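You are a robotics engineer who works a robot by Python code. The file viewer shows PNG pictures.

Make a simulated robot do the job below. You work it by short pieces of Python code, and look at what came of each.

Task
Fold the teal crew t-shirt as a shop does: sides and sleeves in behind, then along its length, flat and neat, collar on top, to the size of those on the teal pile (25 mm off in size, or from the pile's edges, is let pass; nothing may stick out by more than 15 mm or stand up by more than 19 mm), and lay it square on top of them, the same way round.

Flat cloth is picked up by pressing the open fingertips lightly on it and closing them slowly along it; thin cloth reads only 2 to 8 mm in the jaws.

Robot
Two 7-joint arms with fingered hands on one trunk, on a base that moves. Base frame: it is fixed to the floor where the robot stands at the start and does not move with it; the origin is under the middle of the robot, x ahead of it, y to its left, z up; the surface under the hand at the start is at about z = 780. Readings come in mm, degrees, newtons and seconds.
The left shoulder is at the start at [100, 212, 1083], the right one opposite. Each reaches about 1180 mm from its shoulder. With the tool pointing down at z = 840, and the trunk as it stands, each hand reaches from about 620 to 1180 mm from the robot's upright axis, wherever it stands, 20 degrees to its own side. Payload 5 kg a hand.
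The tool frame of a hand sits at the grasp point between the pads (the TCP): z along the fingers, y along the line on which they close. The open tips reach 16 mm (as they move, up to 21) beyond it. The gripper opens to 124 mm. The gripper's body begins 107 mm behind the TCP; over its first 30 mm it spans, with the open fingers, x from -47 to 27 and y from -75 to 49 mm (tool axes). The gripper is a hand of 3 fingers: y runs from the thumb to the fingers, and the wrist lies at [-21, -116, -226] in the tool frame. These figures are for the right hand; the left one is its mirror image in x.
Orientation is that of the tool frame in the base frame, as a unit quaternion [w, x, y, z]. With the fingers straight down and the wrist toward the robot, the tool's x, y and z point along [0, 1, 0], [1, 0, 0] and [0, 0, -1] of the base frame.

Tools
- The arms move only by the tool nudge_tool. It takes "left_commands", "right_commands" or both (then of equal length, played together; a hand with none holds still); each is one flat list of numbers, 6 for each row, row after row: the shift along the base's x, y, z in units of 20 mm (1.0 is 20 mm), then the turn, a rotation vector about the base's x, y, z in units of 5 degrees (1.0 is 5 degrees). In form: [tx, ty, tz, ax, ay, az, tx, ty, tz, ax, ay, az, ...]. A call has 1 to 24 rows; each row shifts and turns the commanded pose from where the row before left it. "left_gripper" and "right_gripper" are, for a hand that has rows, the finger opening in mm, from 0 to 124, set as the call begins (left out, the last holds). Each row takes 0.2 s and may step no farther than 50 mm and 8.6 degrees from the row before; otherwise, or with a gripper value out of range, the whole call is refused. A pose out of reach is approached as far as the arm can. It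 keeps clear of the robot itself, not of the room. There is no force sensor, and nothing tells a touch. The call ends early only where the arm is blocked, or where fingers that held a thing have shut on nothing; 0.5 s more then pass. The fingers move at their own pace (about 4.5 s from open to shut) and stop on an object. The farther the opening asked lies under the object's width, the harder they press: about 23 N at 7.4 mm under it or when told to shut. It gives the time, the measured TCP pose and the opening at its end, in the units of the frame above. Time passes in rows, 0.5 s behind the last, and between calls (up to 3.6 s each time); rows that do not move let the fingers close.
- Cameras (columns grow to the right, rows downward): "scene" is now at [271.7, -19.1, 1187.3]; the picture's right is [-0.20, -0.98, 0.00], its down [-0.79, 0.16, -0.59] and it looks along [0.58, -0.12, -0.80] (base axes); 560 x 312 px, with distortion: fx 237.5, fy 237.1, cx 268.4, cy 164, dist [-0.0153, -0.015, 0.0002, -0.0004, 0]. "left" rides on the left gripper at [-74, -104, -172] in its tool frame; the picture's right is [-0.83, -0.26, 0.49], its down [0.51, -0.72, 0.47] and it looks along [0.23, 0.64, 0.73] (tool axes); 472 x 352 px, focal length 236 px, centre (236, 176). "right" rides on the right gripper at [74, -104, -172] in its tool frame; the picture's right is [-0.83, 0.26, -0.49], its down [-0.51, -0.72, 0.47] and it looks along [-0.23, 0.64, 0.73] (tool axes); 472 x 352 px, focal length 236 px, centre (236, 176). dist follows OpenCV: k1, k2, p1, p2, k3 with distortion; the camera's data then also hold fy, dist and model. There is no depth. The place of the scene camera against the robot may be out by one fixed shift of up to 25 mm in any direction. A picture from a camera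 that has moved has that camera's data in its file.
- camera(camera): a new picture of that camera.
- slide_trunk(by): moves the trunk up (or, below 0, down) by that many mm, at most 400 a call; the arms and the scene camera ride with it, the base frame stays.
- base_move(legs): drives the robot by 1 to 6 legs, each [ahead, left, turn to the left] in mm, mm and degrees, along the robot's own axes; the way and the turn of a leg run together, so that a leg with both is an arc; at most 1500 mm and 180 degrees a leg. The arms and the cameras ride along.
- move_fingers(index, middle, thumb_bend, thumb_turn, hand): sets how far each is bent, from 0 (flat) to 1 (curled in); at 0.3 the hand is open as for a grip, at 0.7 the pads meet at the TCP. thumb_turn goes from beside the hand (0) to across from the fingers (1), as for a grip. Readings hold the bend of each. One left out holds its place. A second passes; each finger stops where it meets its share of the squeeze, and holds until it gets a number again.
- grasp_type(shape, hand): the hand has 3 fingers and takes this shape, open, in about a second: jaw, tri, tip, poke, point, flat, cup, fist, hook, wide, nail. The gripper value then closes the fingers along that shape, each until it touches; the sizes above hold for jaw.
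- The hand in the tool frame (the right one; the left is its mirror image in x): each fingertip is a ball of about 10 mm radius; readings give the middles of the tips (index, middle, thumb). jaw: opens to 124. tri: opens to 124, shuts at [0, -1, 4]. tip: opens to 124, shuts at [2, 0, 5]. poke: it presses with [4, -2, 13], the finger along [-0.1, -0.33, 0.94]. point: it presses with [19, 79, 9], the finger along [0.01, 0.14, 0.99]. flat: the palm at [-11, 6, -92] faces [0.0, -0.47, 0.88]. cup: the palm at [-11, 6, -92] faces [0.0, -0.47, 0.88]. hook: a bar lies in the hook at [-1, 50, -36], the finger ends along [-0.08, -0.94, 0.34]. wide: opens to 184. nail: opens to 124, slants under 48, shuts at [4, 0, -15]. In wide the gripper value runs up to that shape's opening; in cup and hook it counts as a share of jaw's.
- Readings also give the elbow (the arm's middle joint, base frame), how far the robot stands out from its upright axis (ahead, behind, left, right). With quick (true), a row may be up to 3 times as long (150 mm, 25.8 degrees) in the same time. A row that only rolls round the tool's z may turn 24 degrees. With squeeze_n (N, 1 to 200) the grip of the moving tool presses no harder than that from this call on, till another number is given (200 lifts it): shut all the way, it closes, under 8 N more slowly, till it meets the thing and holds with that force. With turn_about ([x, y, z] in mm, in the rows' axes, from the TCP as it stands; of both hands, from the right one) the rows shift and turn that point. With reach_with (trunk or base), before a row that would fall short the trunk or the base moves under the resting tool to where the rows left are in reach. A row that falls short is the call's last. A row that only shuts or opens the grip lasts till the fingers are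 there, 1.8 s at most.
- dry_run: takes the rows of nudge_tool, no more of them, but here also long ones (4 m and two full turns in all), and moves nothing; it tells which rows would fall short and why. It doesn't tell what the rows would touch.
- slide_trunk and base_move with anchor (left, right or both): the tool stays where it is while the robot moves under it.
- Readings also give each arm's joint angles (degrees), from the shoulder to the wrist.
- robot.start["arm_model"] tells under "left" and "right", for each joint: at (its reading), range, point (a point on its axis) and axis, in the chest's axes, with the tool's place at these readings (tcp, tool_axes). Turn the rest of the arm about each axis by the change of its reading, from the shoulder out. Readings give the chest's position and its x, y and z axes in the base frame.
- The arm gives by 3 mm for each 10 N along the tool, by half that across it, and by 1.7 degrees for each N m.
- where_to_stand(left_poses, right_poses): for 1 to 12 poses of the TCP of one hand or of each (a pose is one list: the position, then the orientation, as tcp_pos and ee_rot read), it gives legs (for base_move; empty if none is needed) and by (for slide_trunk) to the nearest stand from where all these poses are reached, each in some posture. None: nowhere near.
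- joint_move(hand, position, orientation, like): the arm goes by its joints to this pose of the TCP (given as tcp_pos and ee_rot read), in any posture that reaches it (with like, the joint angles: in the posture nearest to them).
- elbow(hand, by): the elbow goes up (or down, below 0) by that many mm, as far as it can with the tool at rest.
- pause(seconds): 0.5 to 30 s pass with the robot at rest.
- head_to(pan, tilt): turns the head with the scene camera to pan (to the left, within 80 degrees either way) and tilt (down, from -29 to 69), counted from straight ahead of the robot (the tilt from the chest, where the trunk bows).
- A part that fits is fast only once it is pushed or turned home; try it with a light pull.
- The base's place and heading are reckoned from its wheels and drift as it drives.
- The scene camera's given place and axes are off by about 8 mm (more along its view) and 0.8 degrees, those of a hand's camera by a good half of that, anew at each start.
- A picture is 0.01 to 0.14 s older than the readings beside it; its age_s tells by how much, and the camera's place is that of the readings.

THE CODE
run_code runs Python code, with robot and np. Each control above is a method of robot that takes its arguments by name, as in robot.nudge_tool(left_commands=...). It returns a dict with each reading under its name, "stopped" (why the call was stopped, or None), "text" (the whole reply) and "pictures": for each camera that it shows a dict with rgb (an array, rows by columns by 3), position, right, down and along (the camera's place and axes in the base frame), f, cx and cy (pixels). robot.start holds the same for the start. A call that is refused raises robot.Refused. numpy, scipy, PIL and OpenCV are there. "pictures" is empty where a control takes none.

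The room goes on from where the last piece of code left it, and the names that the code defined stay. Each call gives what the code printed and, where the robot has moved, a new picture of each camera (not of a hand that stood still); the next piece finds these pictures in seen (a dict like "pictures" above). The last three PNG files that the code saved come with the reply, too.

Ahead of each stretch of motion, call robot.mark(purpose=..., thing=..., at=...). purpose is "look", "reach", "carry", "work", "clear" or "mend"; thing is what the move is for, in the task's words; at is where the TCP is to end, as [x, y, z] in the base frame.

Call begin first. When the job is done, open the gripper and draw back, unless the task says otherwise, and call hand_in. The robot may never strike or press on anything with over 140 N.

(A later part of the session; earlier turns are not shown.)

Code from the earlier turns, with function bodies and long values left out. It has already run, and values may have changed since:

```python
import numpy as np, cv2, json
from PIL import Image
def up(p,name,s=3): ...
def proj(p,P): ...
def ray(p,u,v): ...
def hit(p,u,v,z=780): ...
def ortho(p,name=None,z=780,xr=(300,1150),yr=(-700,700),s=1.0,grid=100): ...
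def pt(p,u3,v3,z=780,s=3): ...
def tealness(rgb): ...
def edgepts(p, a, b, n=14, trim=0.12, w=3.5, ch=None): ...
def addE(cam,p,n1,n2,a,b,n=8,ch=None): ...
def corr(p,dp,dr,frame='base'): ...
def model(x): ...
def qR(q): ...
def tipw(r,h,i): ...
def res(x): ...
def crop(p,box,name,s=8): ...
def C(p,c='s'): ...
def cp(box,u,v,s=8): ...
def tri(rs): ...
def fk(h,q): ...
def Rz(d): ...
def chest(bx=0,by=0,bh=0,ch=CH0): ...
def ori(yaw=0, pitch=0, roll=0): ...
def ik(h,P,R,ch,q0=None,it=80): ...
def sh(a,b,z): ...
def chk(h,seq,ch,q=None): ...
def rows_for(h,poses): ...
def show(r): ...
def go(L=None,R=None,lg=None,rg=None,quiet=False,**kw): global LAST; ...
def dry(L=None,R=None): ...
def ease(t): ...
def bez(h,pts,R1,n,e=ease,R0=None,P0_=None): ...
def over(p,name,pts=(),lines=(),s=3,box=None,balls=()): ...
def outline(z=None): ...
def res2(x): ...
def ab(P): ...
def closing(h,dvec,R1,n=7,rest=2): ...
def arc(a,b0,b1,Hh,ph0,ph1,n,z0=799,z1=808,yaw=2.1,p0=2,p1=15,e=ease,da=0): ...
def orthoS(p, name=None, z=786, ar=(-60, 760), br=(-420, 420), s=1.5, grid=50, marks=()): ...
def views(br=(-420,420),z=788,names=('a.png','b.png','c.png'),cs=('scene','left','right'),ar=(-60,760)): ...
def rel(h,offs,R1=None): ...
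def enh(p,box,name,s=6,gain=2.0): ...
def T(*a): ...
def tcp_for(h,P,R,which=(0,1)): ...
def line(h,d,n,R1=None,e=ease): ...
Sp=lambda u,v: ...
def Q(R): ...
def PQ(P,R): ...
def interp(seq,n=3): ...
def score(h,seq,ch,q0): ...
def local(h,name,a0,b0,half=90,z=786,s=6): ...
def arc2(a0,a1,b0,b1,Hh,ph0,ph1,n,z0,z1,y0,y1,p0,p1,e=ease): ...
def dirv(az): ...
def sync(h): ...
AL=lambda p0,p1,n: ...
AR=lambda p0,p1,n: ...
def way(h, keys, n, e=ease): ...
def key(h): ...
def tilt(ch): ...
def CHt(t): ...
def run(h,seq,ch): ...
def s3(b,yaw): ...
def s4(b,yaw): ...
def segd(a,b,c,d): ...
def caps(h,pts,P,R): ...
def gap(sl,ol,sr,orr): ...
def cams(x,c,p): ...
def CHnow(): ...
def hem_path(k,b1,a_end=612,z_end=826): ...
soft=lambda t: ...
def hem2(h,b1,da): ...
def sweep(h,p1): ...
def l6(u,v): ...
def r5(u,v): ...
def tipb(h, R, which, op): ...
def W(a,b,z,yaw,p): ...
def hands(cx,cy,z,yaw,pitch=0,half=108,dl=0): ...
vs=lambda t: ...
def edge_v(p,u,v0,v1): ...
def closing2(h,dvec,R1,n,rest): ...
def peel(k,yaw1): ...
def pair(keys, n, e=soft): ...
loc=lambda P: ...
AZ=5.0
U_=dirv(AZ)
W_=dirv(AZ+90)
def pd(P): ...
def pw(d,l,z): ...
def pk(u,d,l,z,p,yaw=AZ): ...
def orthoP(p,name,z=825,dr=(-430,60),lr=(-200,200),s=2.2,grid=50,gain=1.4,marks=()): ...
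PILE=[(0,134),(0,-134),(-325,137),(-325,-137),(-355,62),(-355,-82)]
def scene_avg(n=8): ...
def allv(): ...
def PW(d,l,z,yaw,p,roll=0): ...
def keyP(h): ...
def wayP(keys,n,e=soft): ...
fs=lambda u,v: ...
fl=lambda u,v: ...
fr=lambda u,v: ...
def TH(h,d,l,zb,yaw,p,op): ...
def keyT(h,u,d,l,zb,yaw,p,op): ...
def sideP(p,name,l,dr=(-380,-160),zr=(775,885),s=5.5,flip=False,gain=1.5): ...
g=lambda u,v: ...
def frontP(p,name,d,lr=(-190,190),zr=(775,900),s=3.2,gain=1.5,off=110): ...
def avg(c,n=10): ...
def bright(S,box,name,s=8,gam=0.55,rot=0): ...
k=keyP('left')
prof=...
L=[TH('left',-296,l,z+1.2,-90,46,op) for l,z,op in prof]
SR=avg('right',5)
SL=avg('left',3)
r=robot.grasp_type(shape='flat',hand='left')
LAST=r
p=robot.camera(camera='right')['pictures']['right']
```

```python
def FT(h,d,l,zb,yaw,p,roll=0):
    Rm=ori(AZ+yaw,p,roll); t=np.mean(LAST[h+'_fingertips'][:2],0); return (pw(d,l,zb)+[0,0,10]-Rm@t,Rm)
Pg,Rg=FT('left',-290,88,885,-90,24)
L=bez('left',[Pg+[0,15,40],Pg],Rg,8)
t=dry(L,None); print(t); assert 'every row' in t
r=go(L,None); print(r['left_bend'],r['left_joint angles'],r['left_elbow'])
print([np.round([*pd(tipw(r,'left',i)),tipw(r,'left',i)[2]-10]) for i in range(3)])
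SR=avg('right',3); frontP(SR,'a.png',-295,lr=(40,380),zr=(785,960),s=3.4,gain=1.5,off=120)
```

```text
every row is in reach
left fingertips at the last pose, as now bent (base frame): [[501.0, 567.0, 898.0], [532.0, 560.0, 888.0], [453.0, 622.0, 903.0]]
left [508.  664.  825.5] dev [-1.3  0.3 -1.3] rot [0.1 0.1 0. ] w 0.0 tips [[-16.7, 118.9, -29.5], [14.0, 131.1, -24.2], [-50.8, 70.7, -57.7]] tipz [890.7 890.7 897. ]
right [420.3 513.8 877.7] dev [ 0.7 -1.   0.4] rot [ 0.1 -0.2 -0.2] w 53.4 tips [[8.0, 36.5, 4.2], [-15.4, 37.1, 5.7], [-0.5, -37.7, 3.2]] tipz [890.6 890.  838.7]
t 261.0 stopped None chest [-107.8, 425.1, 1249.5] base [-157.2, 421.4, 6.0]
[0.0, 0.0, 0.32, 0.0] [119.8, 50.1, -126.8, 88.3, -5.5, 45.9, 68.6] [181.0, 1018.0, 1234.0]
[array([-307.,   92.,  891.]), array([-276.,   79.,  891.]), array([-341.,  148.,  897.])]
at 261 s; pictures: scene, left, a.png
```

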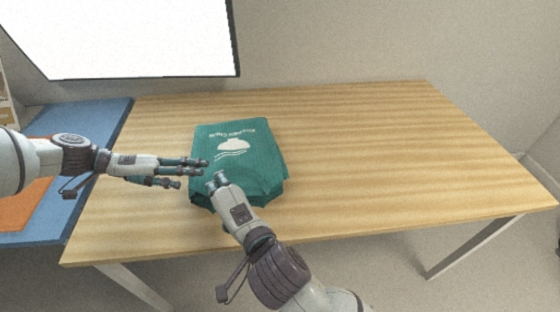

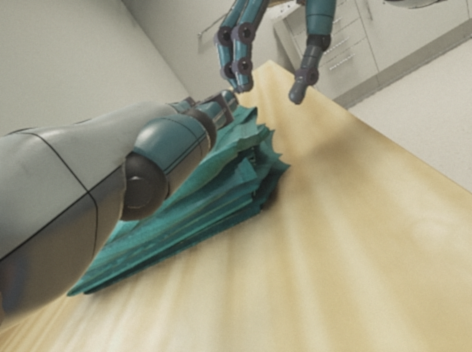

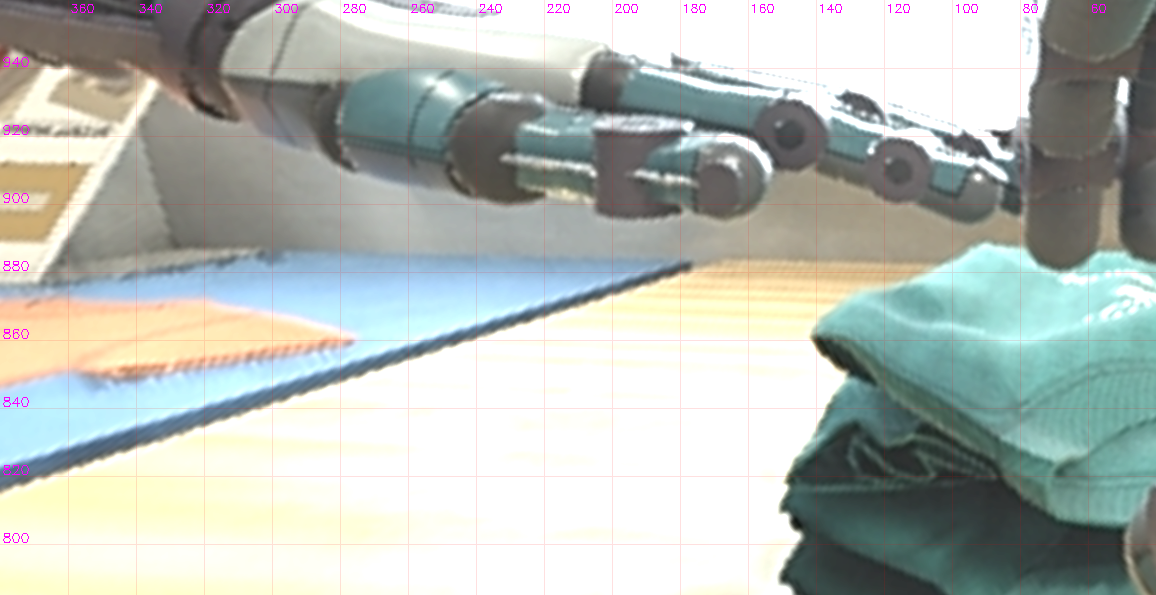

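```python
prof=[(-292,90,882,26),(-293,94,868,28),(-294,97,852,30),(-294,98,838,31),(-294,98,828,31),(-294,98,822,31),(-294,98,821,31)]
L=[FT('left',d,l,z,-90,p) for d,l,z,p in prof]
assert 'every row' in dry(L,None)
r=go(L,None)
SR=avg('right',3); frontP(SR,'a.png',-328,lr=(0,190),zr=(785,900),s=6,gain=1.8,off=130)
L=[FT('left',d,l,z,-90,p) for d,l,z,p in [(-294,98,828,31),(-294,99,842,31),(-293,101,860,30),(-290,105,876,29),(-285,110,886,28)]]
r=go(L,None)
SR=avg('right',5); frontP(SR,'b.png',-328,lr=(0,190),zr=(785,900),s=6,gain=1.8,off=130)
SL=avg('left',3); bright(SL,(60,80,310,310),'c.png',4.5,0.8)
```

```text
left [504.5 665.6 745.7] dev [-1.3 -0.5  2.1] rot [-1.1  0.2 -0.2] w 0.0 tips [[-15.7, 119.5, -31.9], [15.5, 132.7, -26.2], [-50.8, 70.7, -57.7]] tipz [826.3 828.3 822.4]
right [419.8 513.1 878. ] dev [ 0.2 -1.7  0.7] rot [ 0.1 -0.2 -0.2] w 53.4 tips [[8.0, 36.5, 4.2], [-15.4, 37.1, 5.7], [-0.5, -37.7, 3.2]] tipz [890.9 890.3 839. ]
t 262.9 stopped None chest [-107.9, 425.0, 1247.6] base [-157.2, 421.4, 6.0]
left [510.4 683.3 809.5] dev [-1.7  0.2 -1.7] rot [0.1 0.  0.2] w 119.0 tips [[-15.3, 117.1, -29.7], [14.7, 131.7, -24.5], [-50.8, 70.7, -57.7]] tipz [880.5 882.8 883.6]
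right [420.2 513.2 877.7] dev [ 0.6 -1.6  0.4] rot [ 0.1 -0.2 -0.2] w 53.4 tips [[8.0, 36.5, 4.2], [-15.4, 37.1, 5.7], [-0.5, -37.7, 3.2]] tipz [890.6 890.  838.7]
t 264.6 stopped None chest [-107.2, 425.1, 1247.4] base [-157.2, 421.4, 6.0]
at 265 s; pictures: scene, left, a.png, b.png, c.png
```

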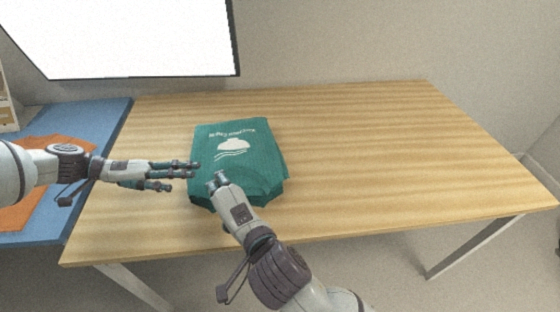

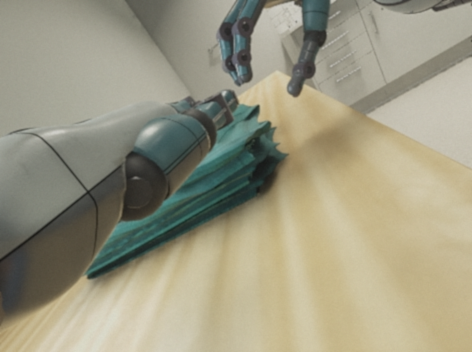

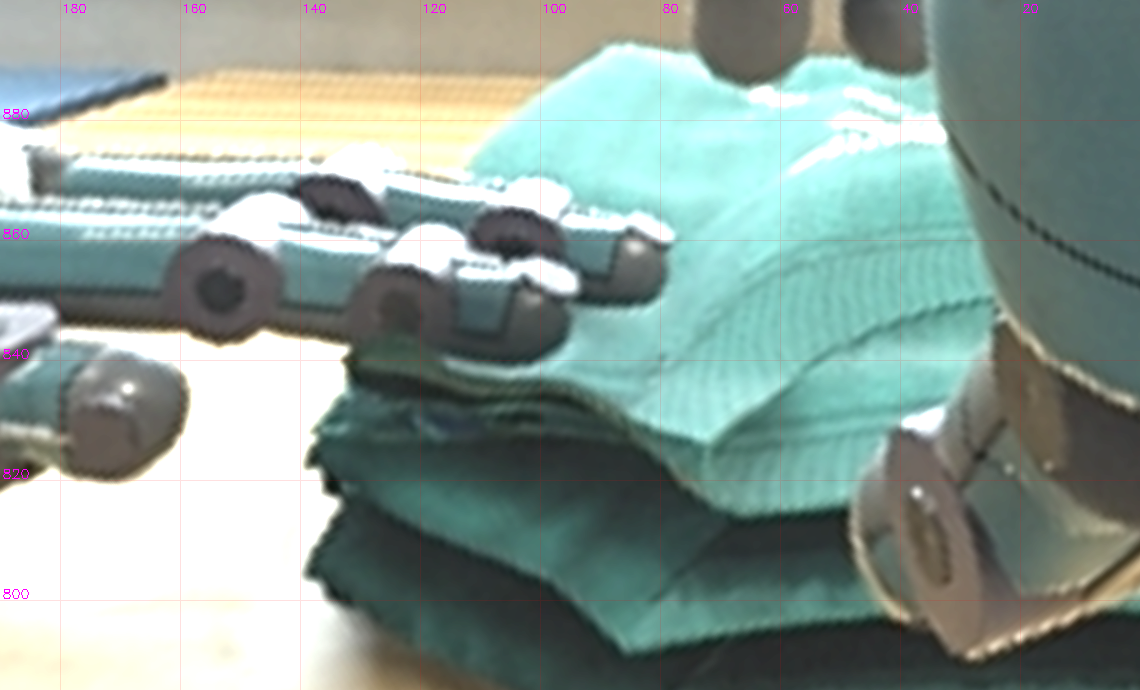

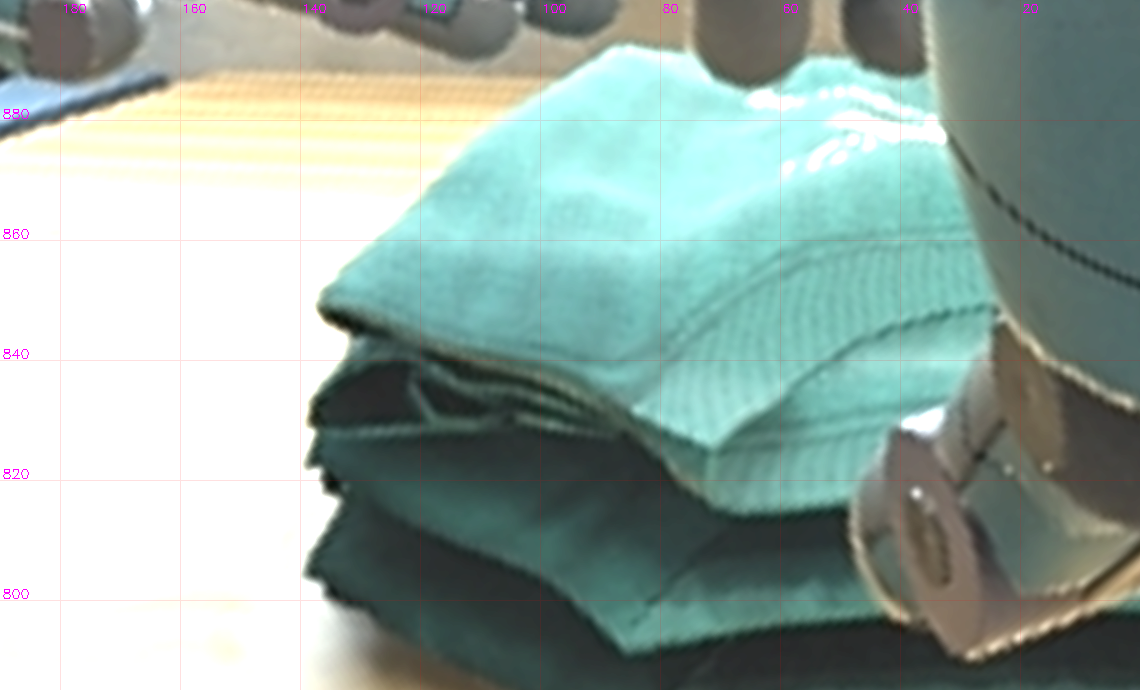

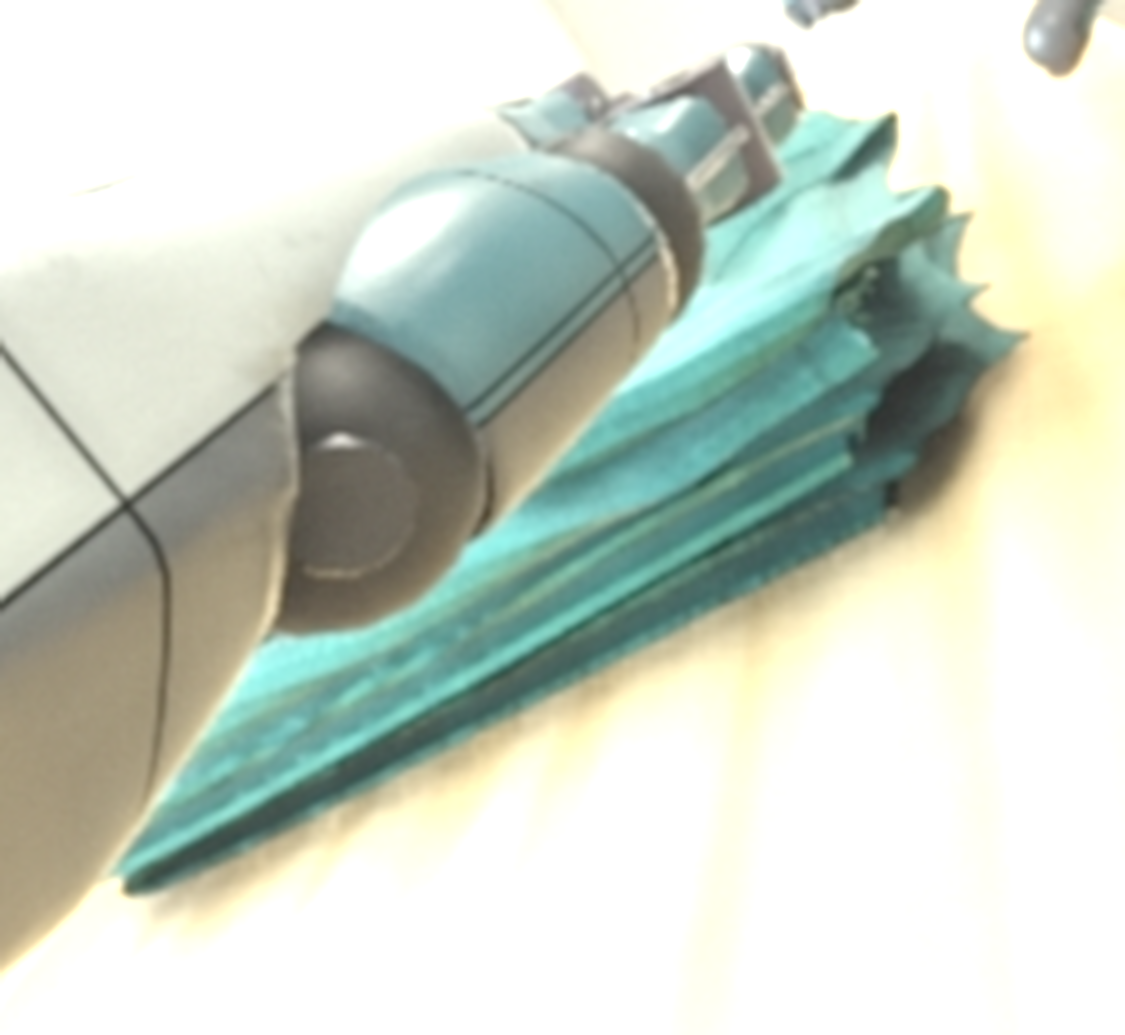

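```python
R=wayP([keyP('right'),(0.5,-375,-75,895,55,42),keyT('right',1,-279,-168,850,90,38,55)],14,vs)
t=dry(None,R); print(t); assert 'every row' in t
q=np.array(LAST['right_joint angles'])
for P,Rm in R:
    q,ep,er,pts=ik('right',P,Rm,CHnow(),q)
print(q.round(),pts[3].round(),pts[5].round())
robot.mark(purpose='mend',thing='right hem flap of the teal t-shirt',at=list(R[-1][0]))
r=go(None,R); print(r['right_joint angles'],r['right_elbow'])
SR=avg('right',5); sideP(SR,'a.png',-140,dr=(-380,-100),s=4.2)
orthoP(avg('scene',6),'b.png',z=838,marks=PILE,gain=2)
```

```text
every row is in reach
right fingertips at the last pose, as now bent (base frame): [[539.0, 366.0, 905.0], [562.0, 368.0, 905.0], [552.0, 307.0, 860.0]]
[102.  56. -98.  88. -11.  52.  75.] [ 254. -130. 1156.] [590. 109. 993.]
left [510.1 683.  810.2] dev [-2.  -0.1 -1. ] rot [0.1 0.  0.2] w 119.0 tips [[-15.3, 117.1, -29.7], [14.7, 131.7, -24.5], [-50.8, 70.7, -57.7]] tipz [881.2 883.5 884.3]
right [548.6 334.3 886.9] dev [ 0.3 -2.   0.7] rot [ 0.4 -0.2 -0.2] w 53.6 tips [[8.0, 36.5, 4.2], [-15.4, 37.1, 5.7], [-0.5, -37.7, 3.2]] tipz [896.3 895.5 851. ]
t 268.6 stopped None chest [-108.2, 424.6, 1248.3] base [-157.3, 421.4, 6.0]
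[115.0, 53.7, -118.0, 88.2, 4.2, 51.8, 63.3] [276.0, -116.8, 1211.0]
at 269 s; pictures: scene, right, a.png, b.png
```

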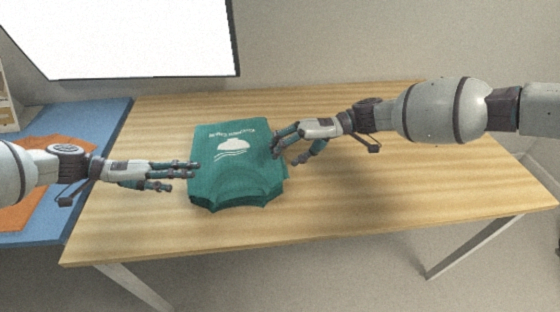

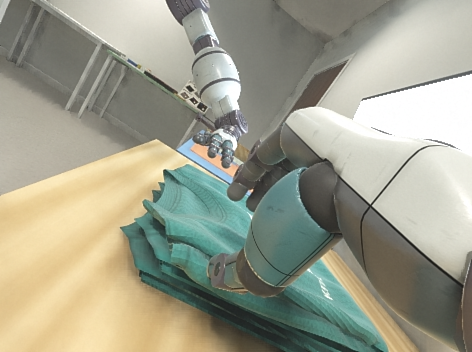

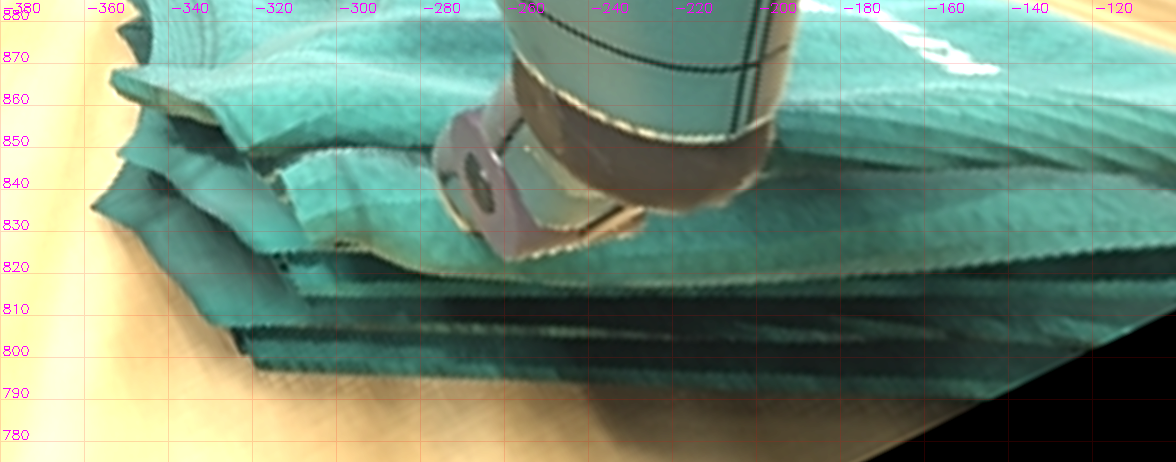

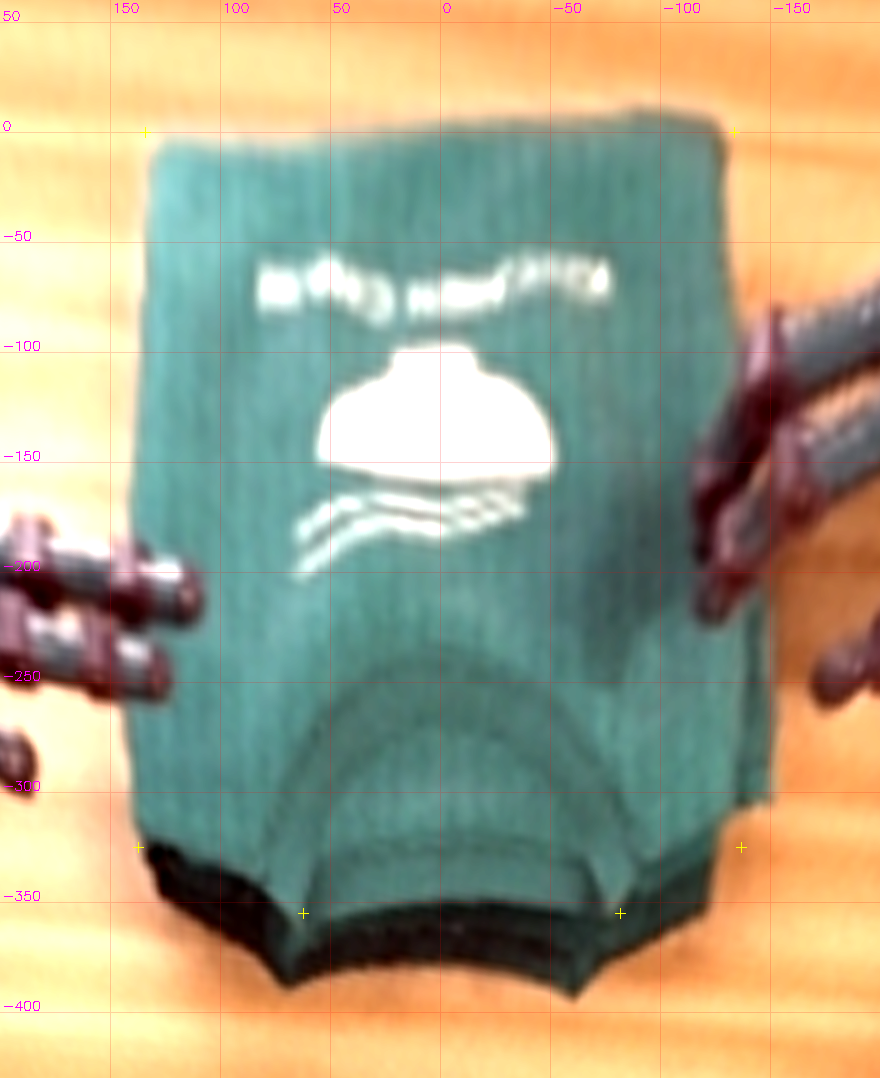

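```python
prof=[(-277,-163,842),(-275,-158,835),(-274,-151,830),(-273,-143,827.5),(-273,-134,827),(-273,-125,827.5),(-273,-116,828.5),(-273,-108,829.5),(-273,-102,830),(-273,-100,833),(-273,-102,839)]
R=[TH('right',d,l,z-0.7,90,38,54) for d,l,z in prof]
assert 'every row' in dry(None,R)
robot.mark(purpose='mend',thing='tuck the right hem flap of the teal t-shirt back in',at=list(R[-1][0]))
r=go(None,R)
SR=avg('right',4); bright(SR,(110,170,390,352),'a.png',4.2,0.8)
orthoP(avg('scene',6),'b.png',z=834,marks=PILE,gain=2)
```

```text
left [510.4 683.2 809.5] dev [-1.7  0.1 -1.7] rot [0.1 0.  0.2] w 119.0 tips [[-15.3, 117.1, -29.7], [14.7, 131.7, -24.5], [-50.8, 70.7, -57.7]] tipz [880.5 882.8 883.6]
right [549.1 400.6 874.5] dev [ 0.5 -1.6  0.3] rot [ 0.4 -0.2 -0.2] w 53.7 tips [[8.0, 36.5, 4.2], [-15.4, 37.1, 5.7], [-0.2, -37.7, 3.9]] tipz [883.9 883.1 838. ]
t 271.4 stopped None chest [-107.4, 424.9, 1247.5] base [-157.2, 421.4, 6.0]
at 271 s; pictures: scene, right, a.png, b.png
```

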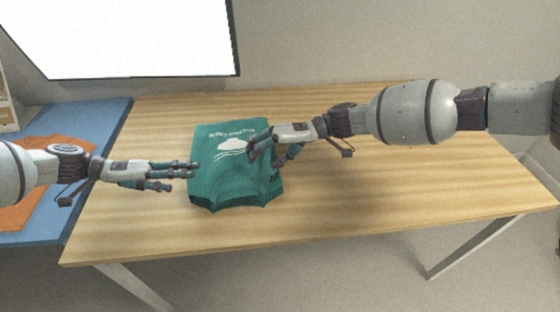

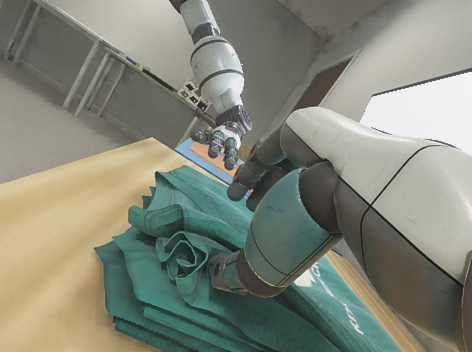

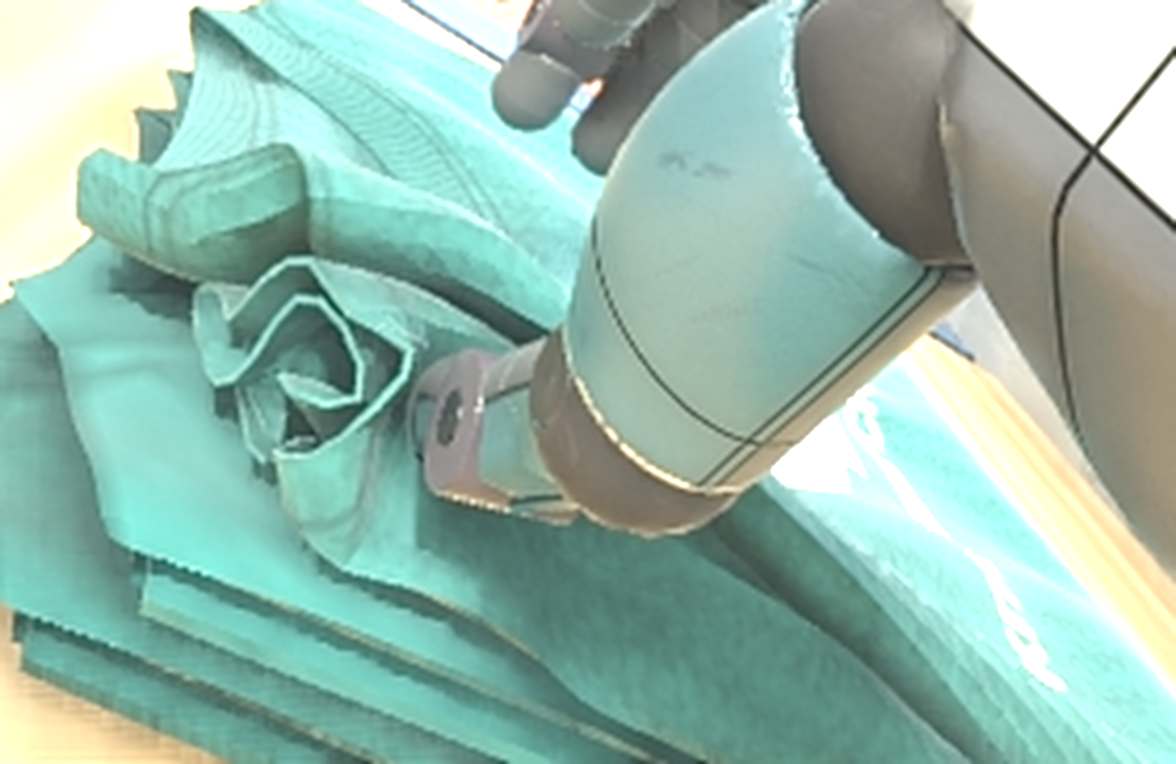

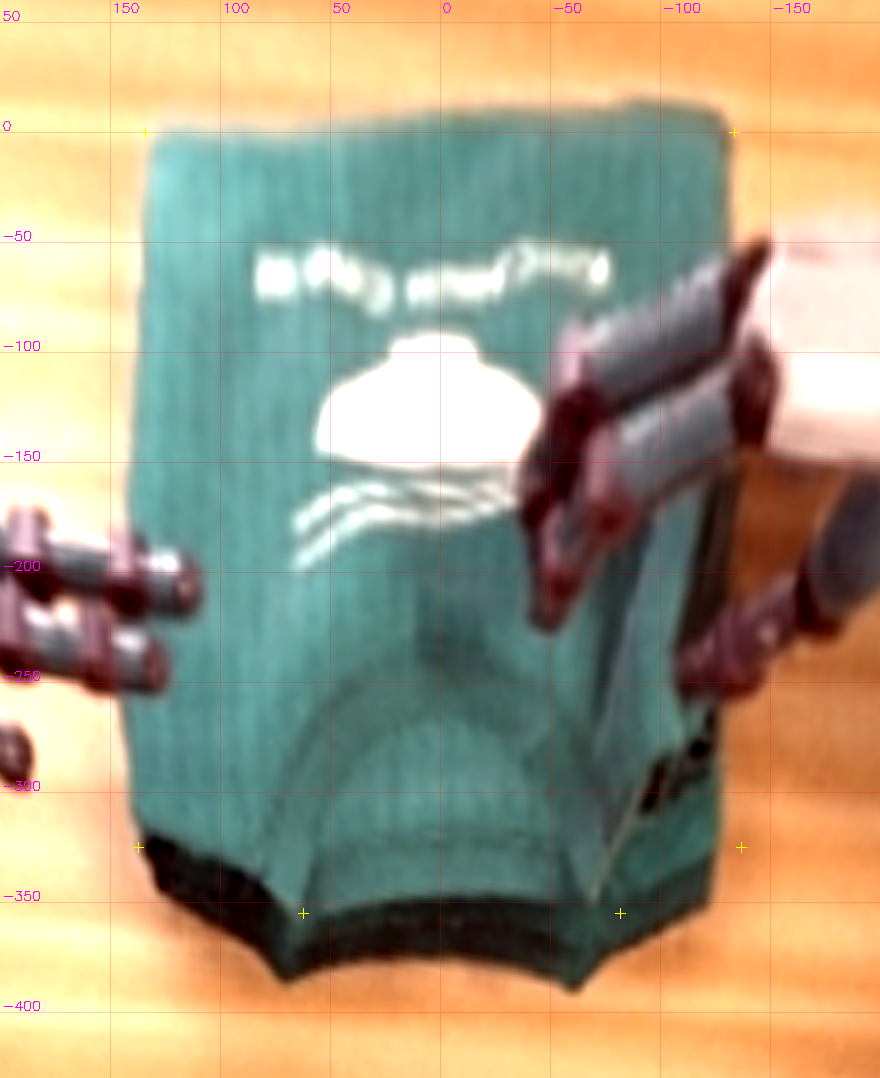

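```python
prof=[(-274,-104,844),(-275,-106,850),(-276,-106,855)]
R=[TH('right',d,l,z-0.7,90,38,54) for d,l,z in prof]
assert 'every row' in dry(None,R)
r=go(None,R)
SR2=avg('right',4); bright(SR2,(110,170,390,352),'a.png',4.2,0.8)
S=avg('scene',8); bright(S,(225,140,305,215),'b.png',13,0.8)
```

```text
left [510.4 683.2 809.6] dev [-1.7  0.1 -1.6] rot [0.1 0.  0.2] w 119.0 tips [[-15.3, 117.1, -29.7], [14.7, 131.7, -24.5], [-50.8, 70.7, -57.7]] tipz [880.6 882.9 883.7]
right [546.6 396.  890.2] dev [ 0.6 -1.9 -0. ] rot [ 0.4 -0.1 -0.2] w 53.7 tips [[8.0, 36.5, 4.2], [-15.4, 37.1, 5.7], [-0.2, -37.7, 3.9]] tipz [899.6 898.8 853.7]
t 272.3 stopped None chest [-107.4, 424.8, 1247.5] base [-157.2, 421.4, 6.0]
at 272 s; pictures: scene, right, a.png, b.png
```

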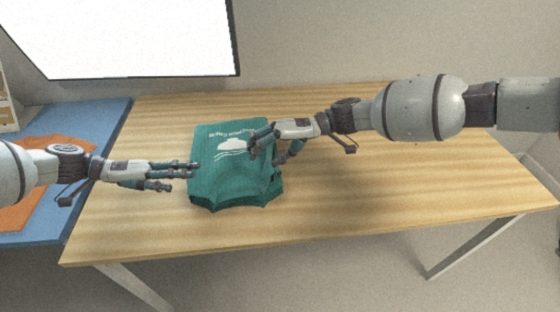

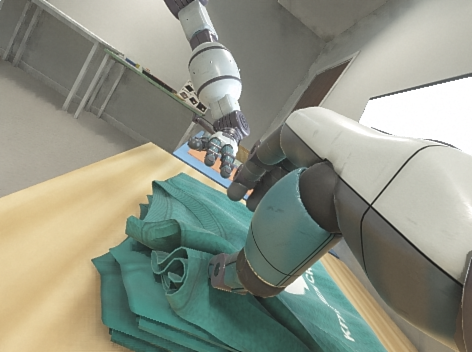

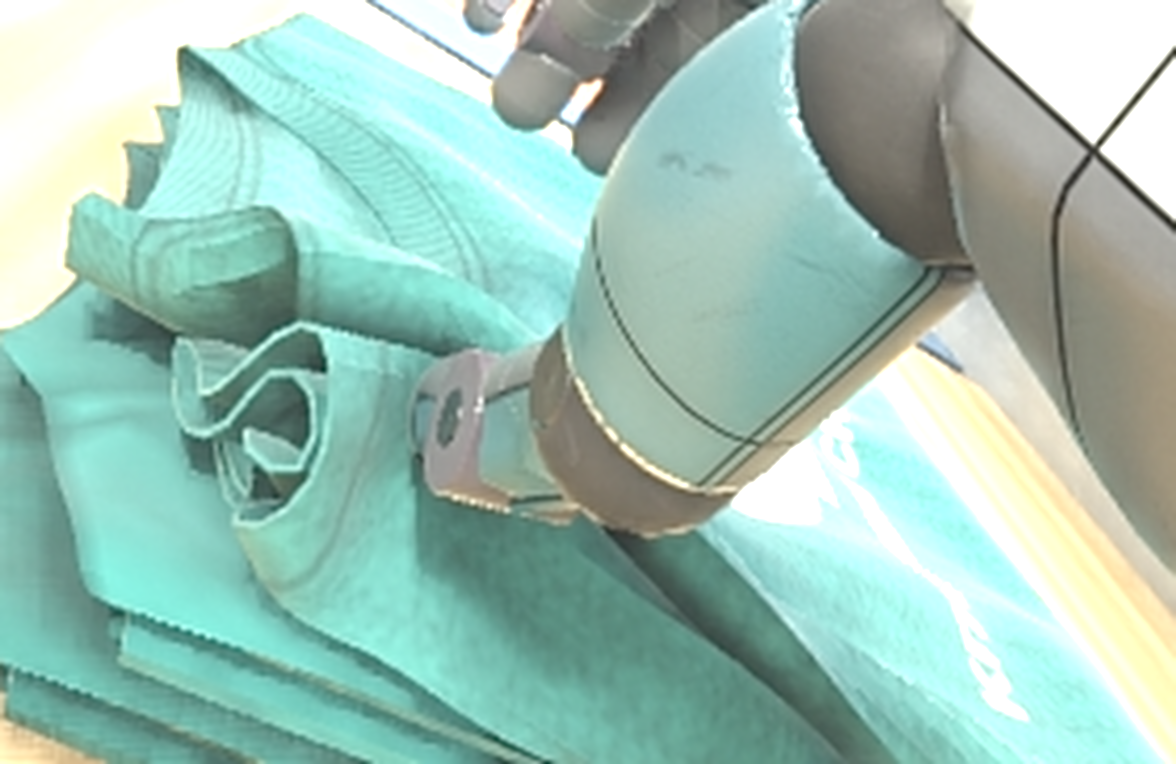

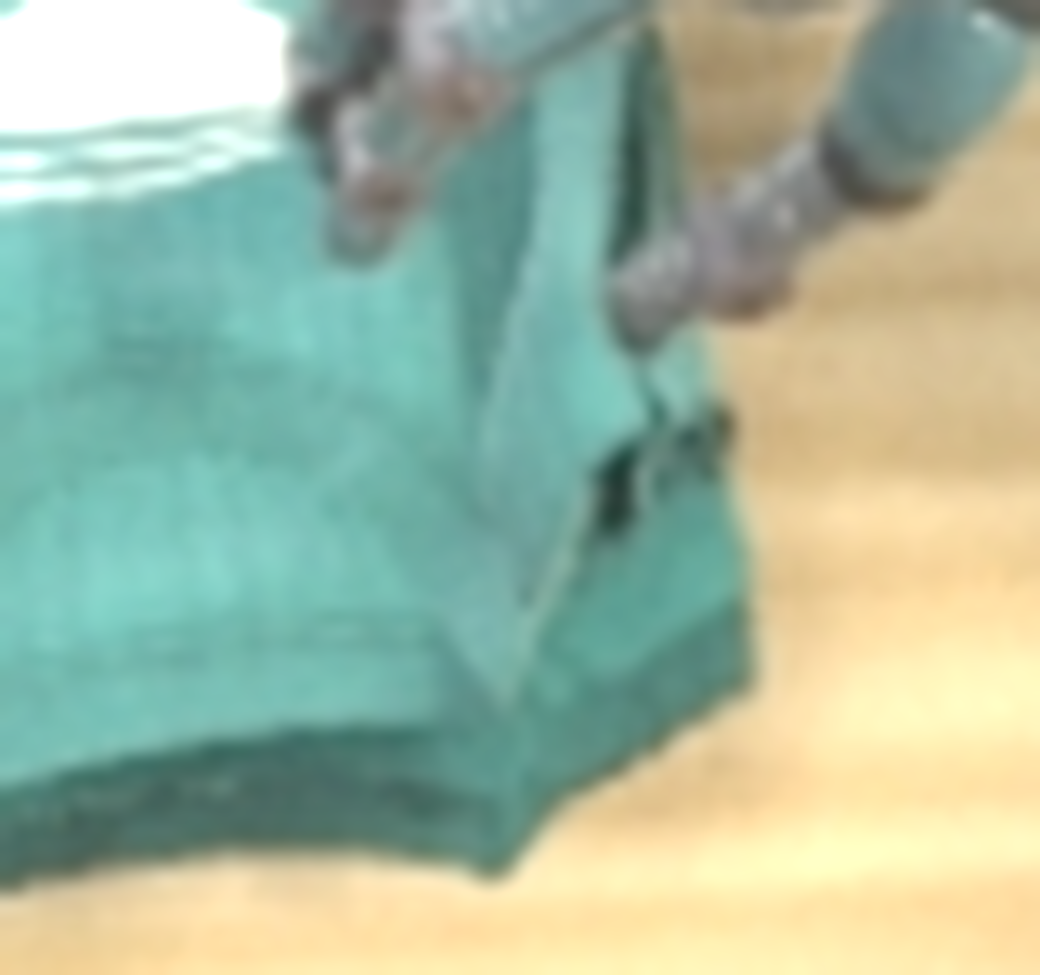

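```python
fr=lambda u,v:(110+(u+.5)/4.2-.5,170+(v+.5)/4.2-.5); fs=lambda u,v:(225+(u+.5)/13-.5,140+(v+.5)/13-.5)
for k,a,b in(('shoulder corner mid',(298,270),(645,425)),('shoulder top',(270,208),(600,455)),('neck tip',(75,235),(510,705)),('hem crease',(237,522),(735,430))):
    P,e=tri([(SR2,fr(*a)),(S,fs(*b))]); print(k,pd(P).round(),P[2].round(),e)
t=tipw(LAST,'right',2); print(pd(t),t[2],(proj(S,np.array([t]))[0]-[225,140]+.5)*13,(proj(SR2,np.array([t]))[0]-[110,170]+.5)*4.2)
```

```text
shoulder corner mid [-313. -105.] 875.0 [[2.8, -0.7], [0.2, 0.7]]
shoulder top [-321.  -94.] 877.0 [[2.6, -0.6], [0.3, 0.7]]
neck tip [-351.  -69.] 838.0 [[-0.1, 0.0], [-0.0, -0.0]]
hem crease [-300. -130.] 849.0 [[9.7, -3.3], [0.9, 2.0]]
[-275.4 -108.4] 863.7151969842561 [632.9 341.2] [454.6 415.7]
at 272 s; pictures: none, as the robot has not moved
```

```python
R=[]
for i in range(12):
    u=min(1,(i+1)/10); v=min(1,(i+1)/5)
    R.append(TH('right',-276-8*v,-106+8*v,854.3-4*min(1,(i+1)/3)+2*u,90,38,54-49*u))
assert 'every row' in dry(None,R)
robot.mark(purpose='mend',thing='lift the right shoulder of the teal t-shirt off the hem flap',at=list(R[-1][0]+[12,0,45]))
r=go(None,R,rg=0)
SR=avg('right',2); bright(SR,(110,170,390,352),'c.png',4.2,0.8)
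R=line('right',10*U_-6*W_+[0,0,44],5)
assert 'every row' in dry(None,R)
r=go(None,R)
SR=avg('right',4); bright(SR,(90,170,370,352),'a.png',4.2,0.8)
S=avg('scene',8); bright(S,(225,140,305,215),'b.png',13,0.8)
```

```text
left [510.5 683.2 809.6] dev [-1.6  0.1 -1.6] rot [0.1 0.  0.2] w 119.0 tips [[-15.3, 117.1, -29.7], [14.7, 131.7, -24.5], [-50.8, 70.7, -57.7]] tipz [880.6 882.9 883.7]
right [539.9 384.9 873.2] dev [ 0.9 -1.1  0.1] rot [ 0.4 -0.1 -0.2] w 0.0 tips [[9.2, 3.2, 5.1], [-15.1, 4.9, 5.2], [0.8, -14.2, 3.9]] tipz [861.2 862.2 851.3]
t 275.3 stopped None chest [-107.4, 424.9, 1247.7] base [-157.2, 421.4, 6.0]
left [510.4 683.3 809.5] dev [-1.7  0.2 -1.7] rot [0.1 0.  0.2] w 119.0 tips [[-15.3, 117.1, -29.7], [14.7, 131.7, -24.5], [-50.8, 70.7, -57.7]] tipz [880.5 882.8 883.6]
right [550.9 379.4 917.2] dev [ 1.4 -1.5  0.1] rot [ 0.3 -0.1 -0.1] w 0.0 tips [[10.5, 2.0, 5.6], [-15.1, 4.9, 5.2], [0.9, -12.7, 4.1]] tipz [904.  906.2 896.1]
t 276.8 stopped None chest [-107.5, 425.0, 1247.7] base [-157.2, 421.4, 6.0]
at 277 s; pictures: scene, right, c.png, a.png, b.png
```

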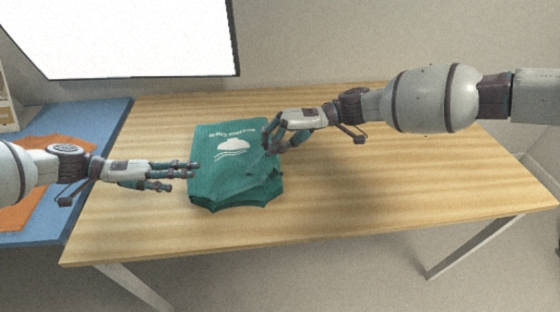

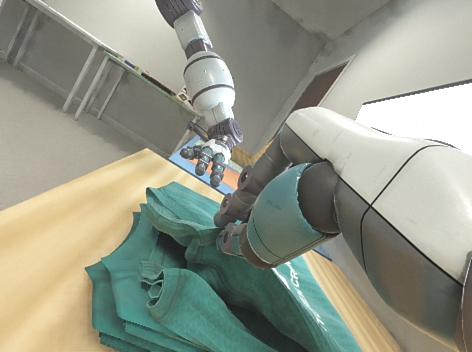

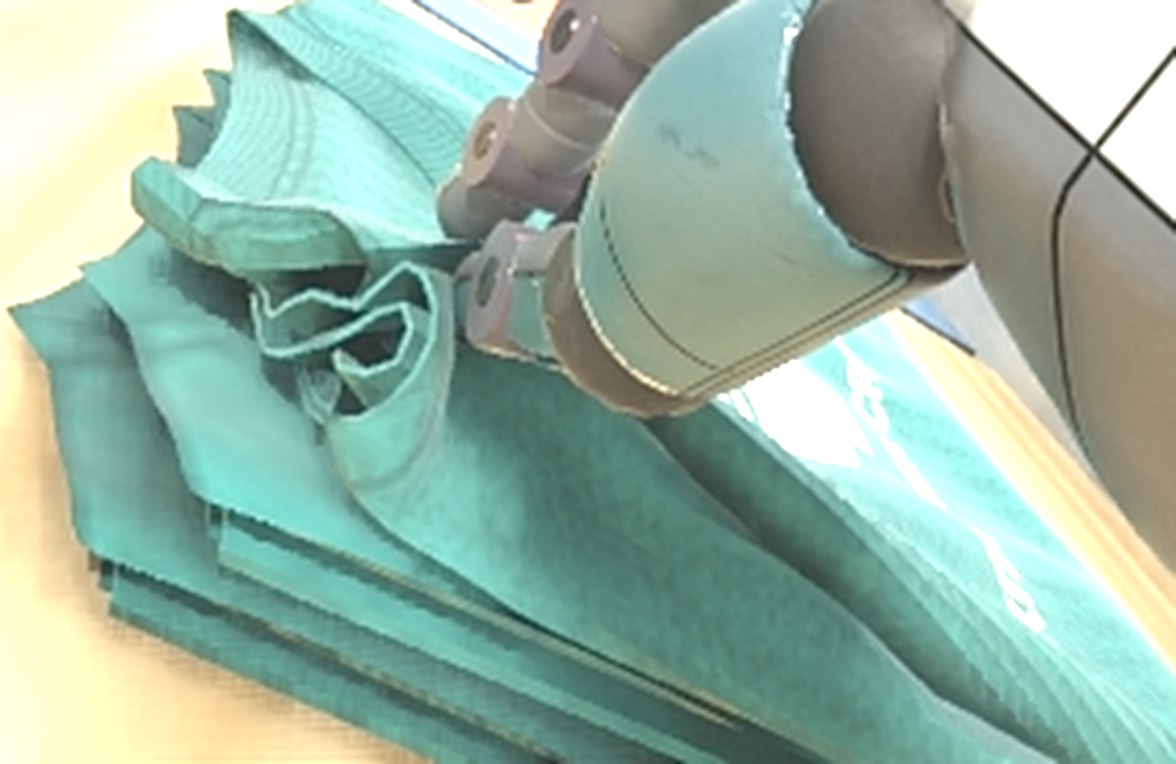

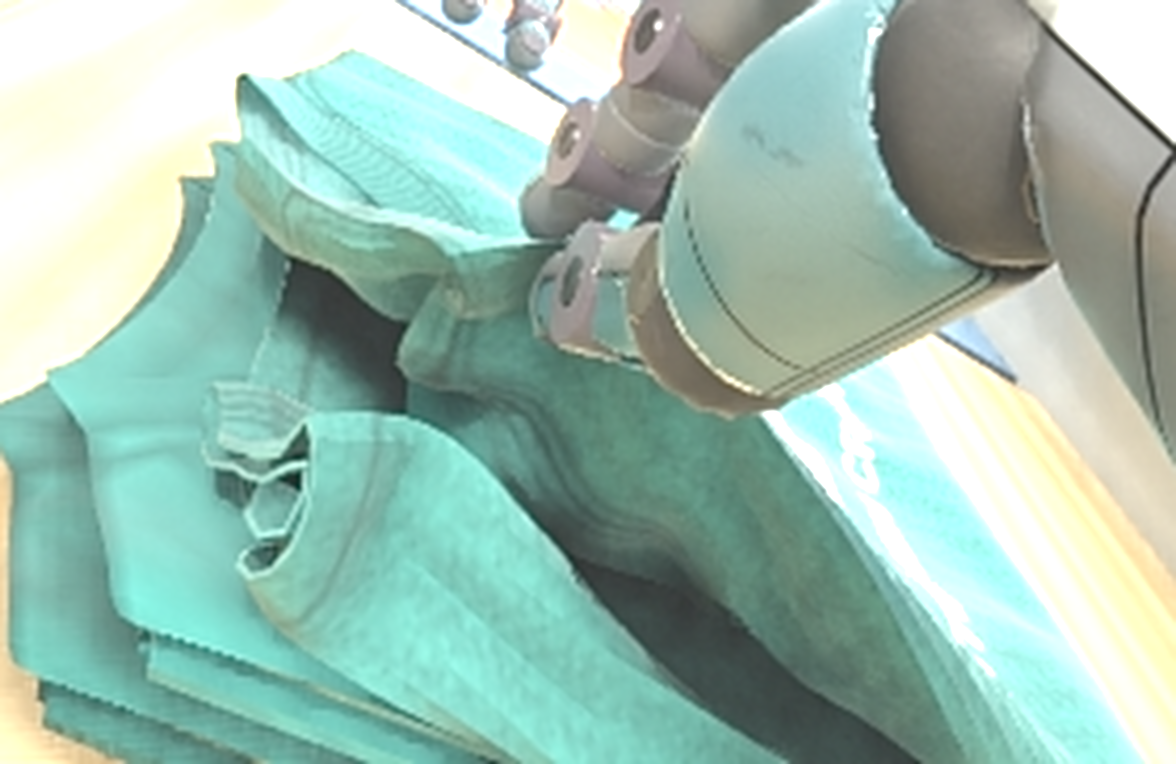

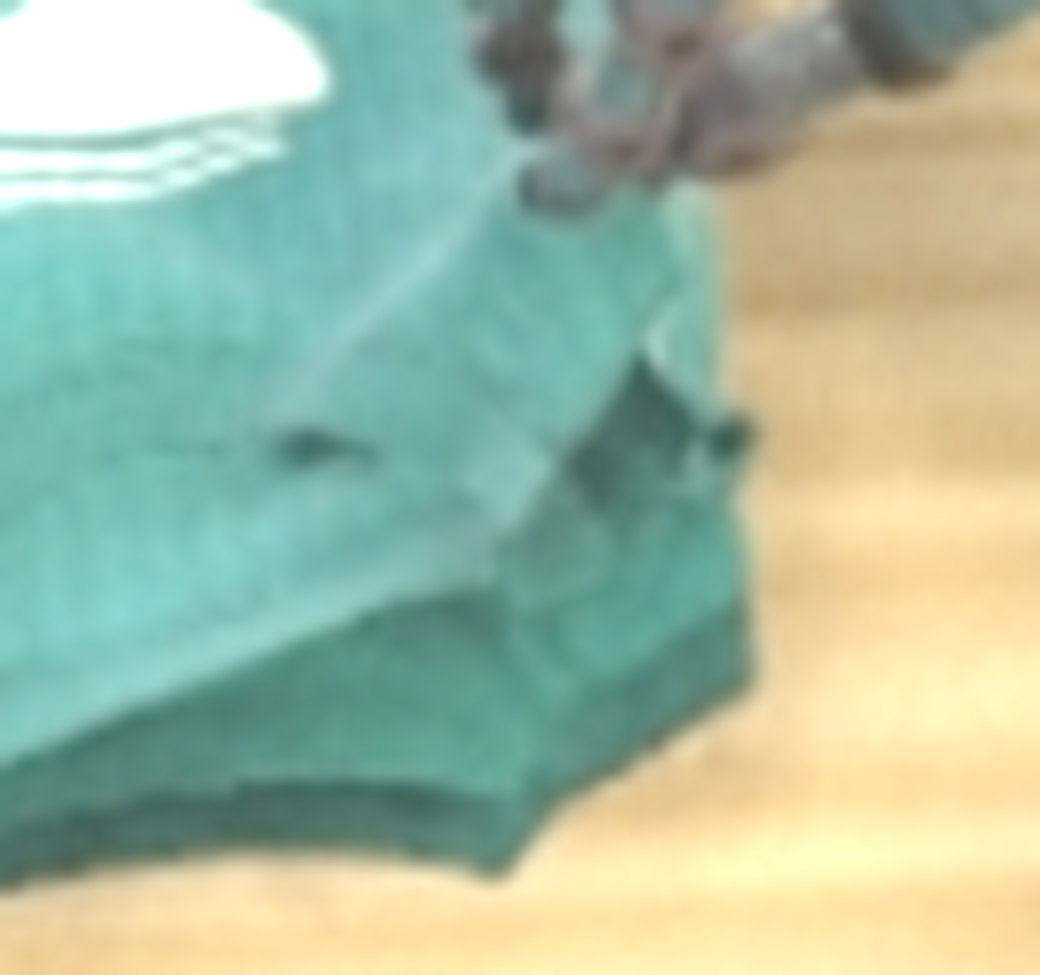

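```python
k=keyP('right'); print(np.round(k,1))
R=wayP([k,(0.45,-283,-108,897,90,41),(1,-293,-120,871,90,46)],8)
assert 'every row' in dry(None,R)
robot.mark(purpose='mend',thing='lay the right shoulder of the teal t-shirt back',at=list(R[-1][0]))
r=go(None,R)
SR=avg('right',4); bright(SR,(90,170,370,352),'a.png',4.2,0.8)
orthoP(avg('scene',6),'b.png',z=838,marks=PILE,gain=2)
```

```text
[   0.  -274.   -96.6  917.1   90.    38. ]
left [510.4 683.2 809.6] dev [-1.7  0.1 -1.6] rot [0.1 0.  0.2] w 119.0 tips [[-15.3, 117.1, -29.7], [14.7, 131.7, -24.5], [-50.8, 70.7, -57.7]] tipz [880.6 882.9 883.7]
right [533.3 355.  871.4] dev [ 0.7 -0.9  0.4] rot [ 0.2  0.  -0. ] w 0.0 tips [[10.5, 2.0, 5.6], [-15.1, 4.9, 5.2], [0.9, -12.7, 4.1]] tipz [859.  861.3 849.4]
t 279.3 stopped None chest [-107.4, 424.9, 1248.2] base [-157.2, 421.4, 6.0]
at 279 s; pictures: scene, right, a.png, b.png
```

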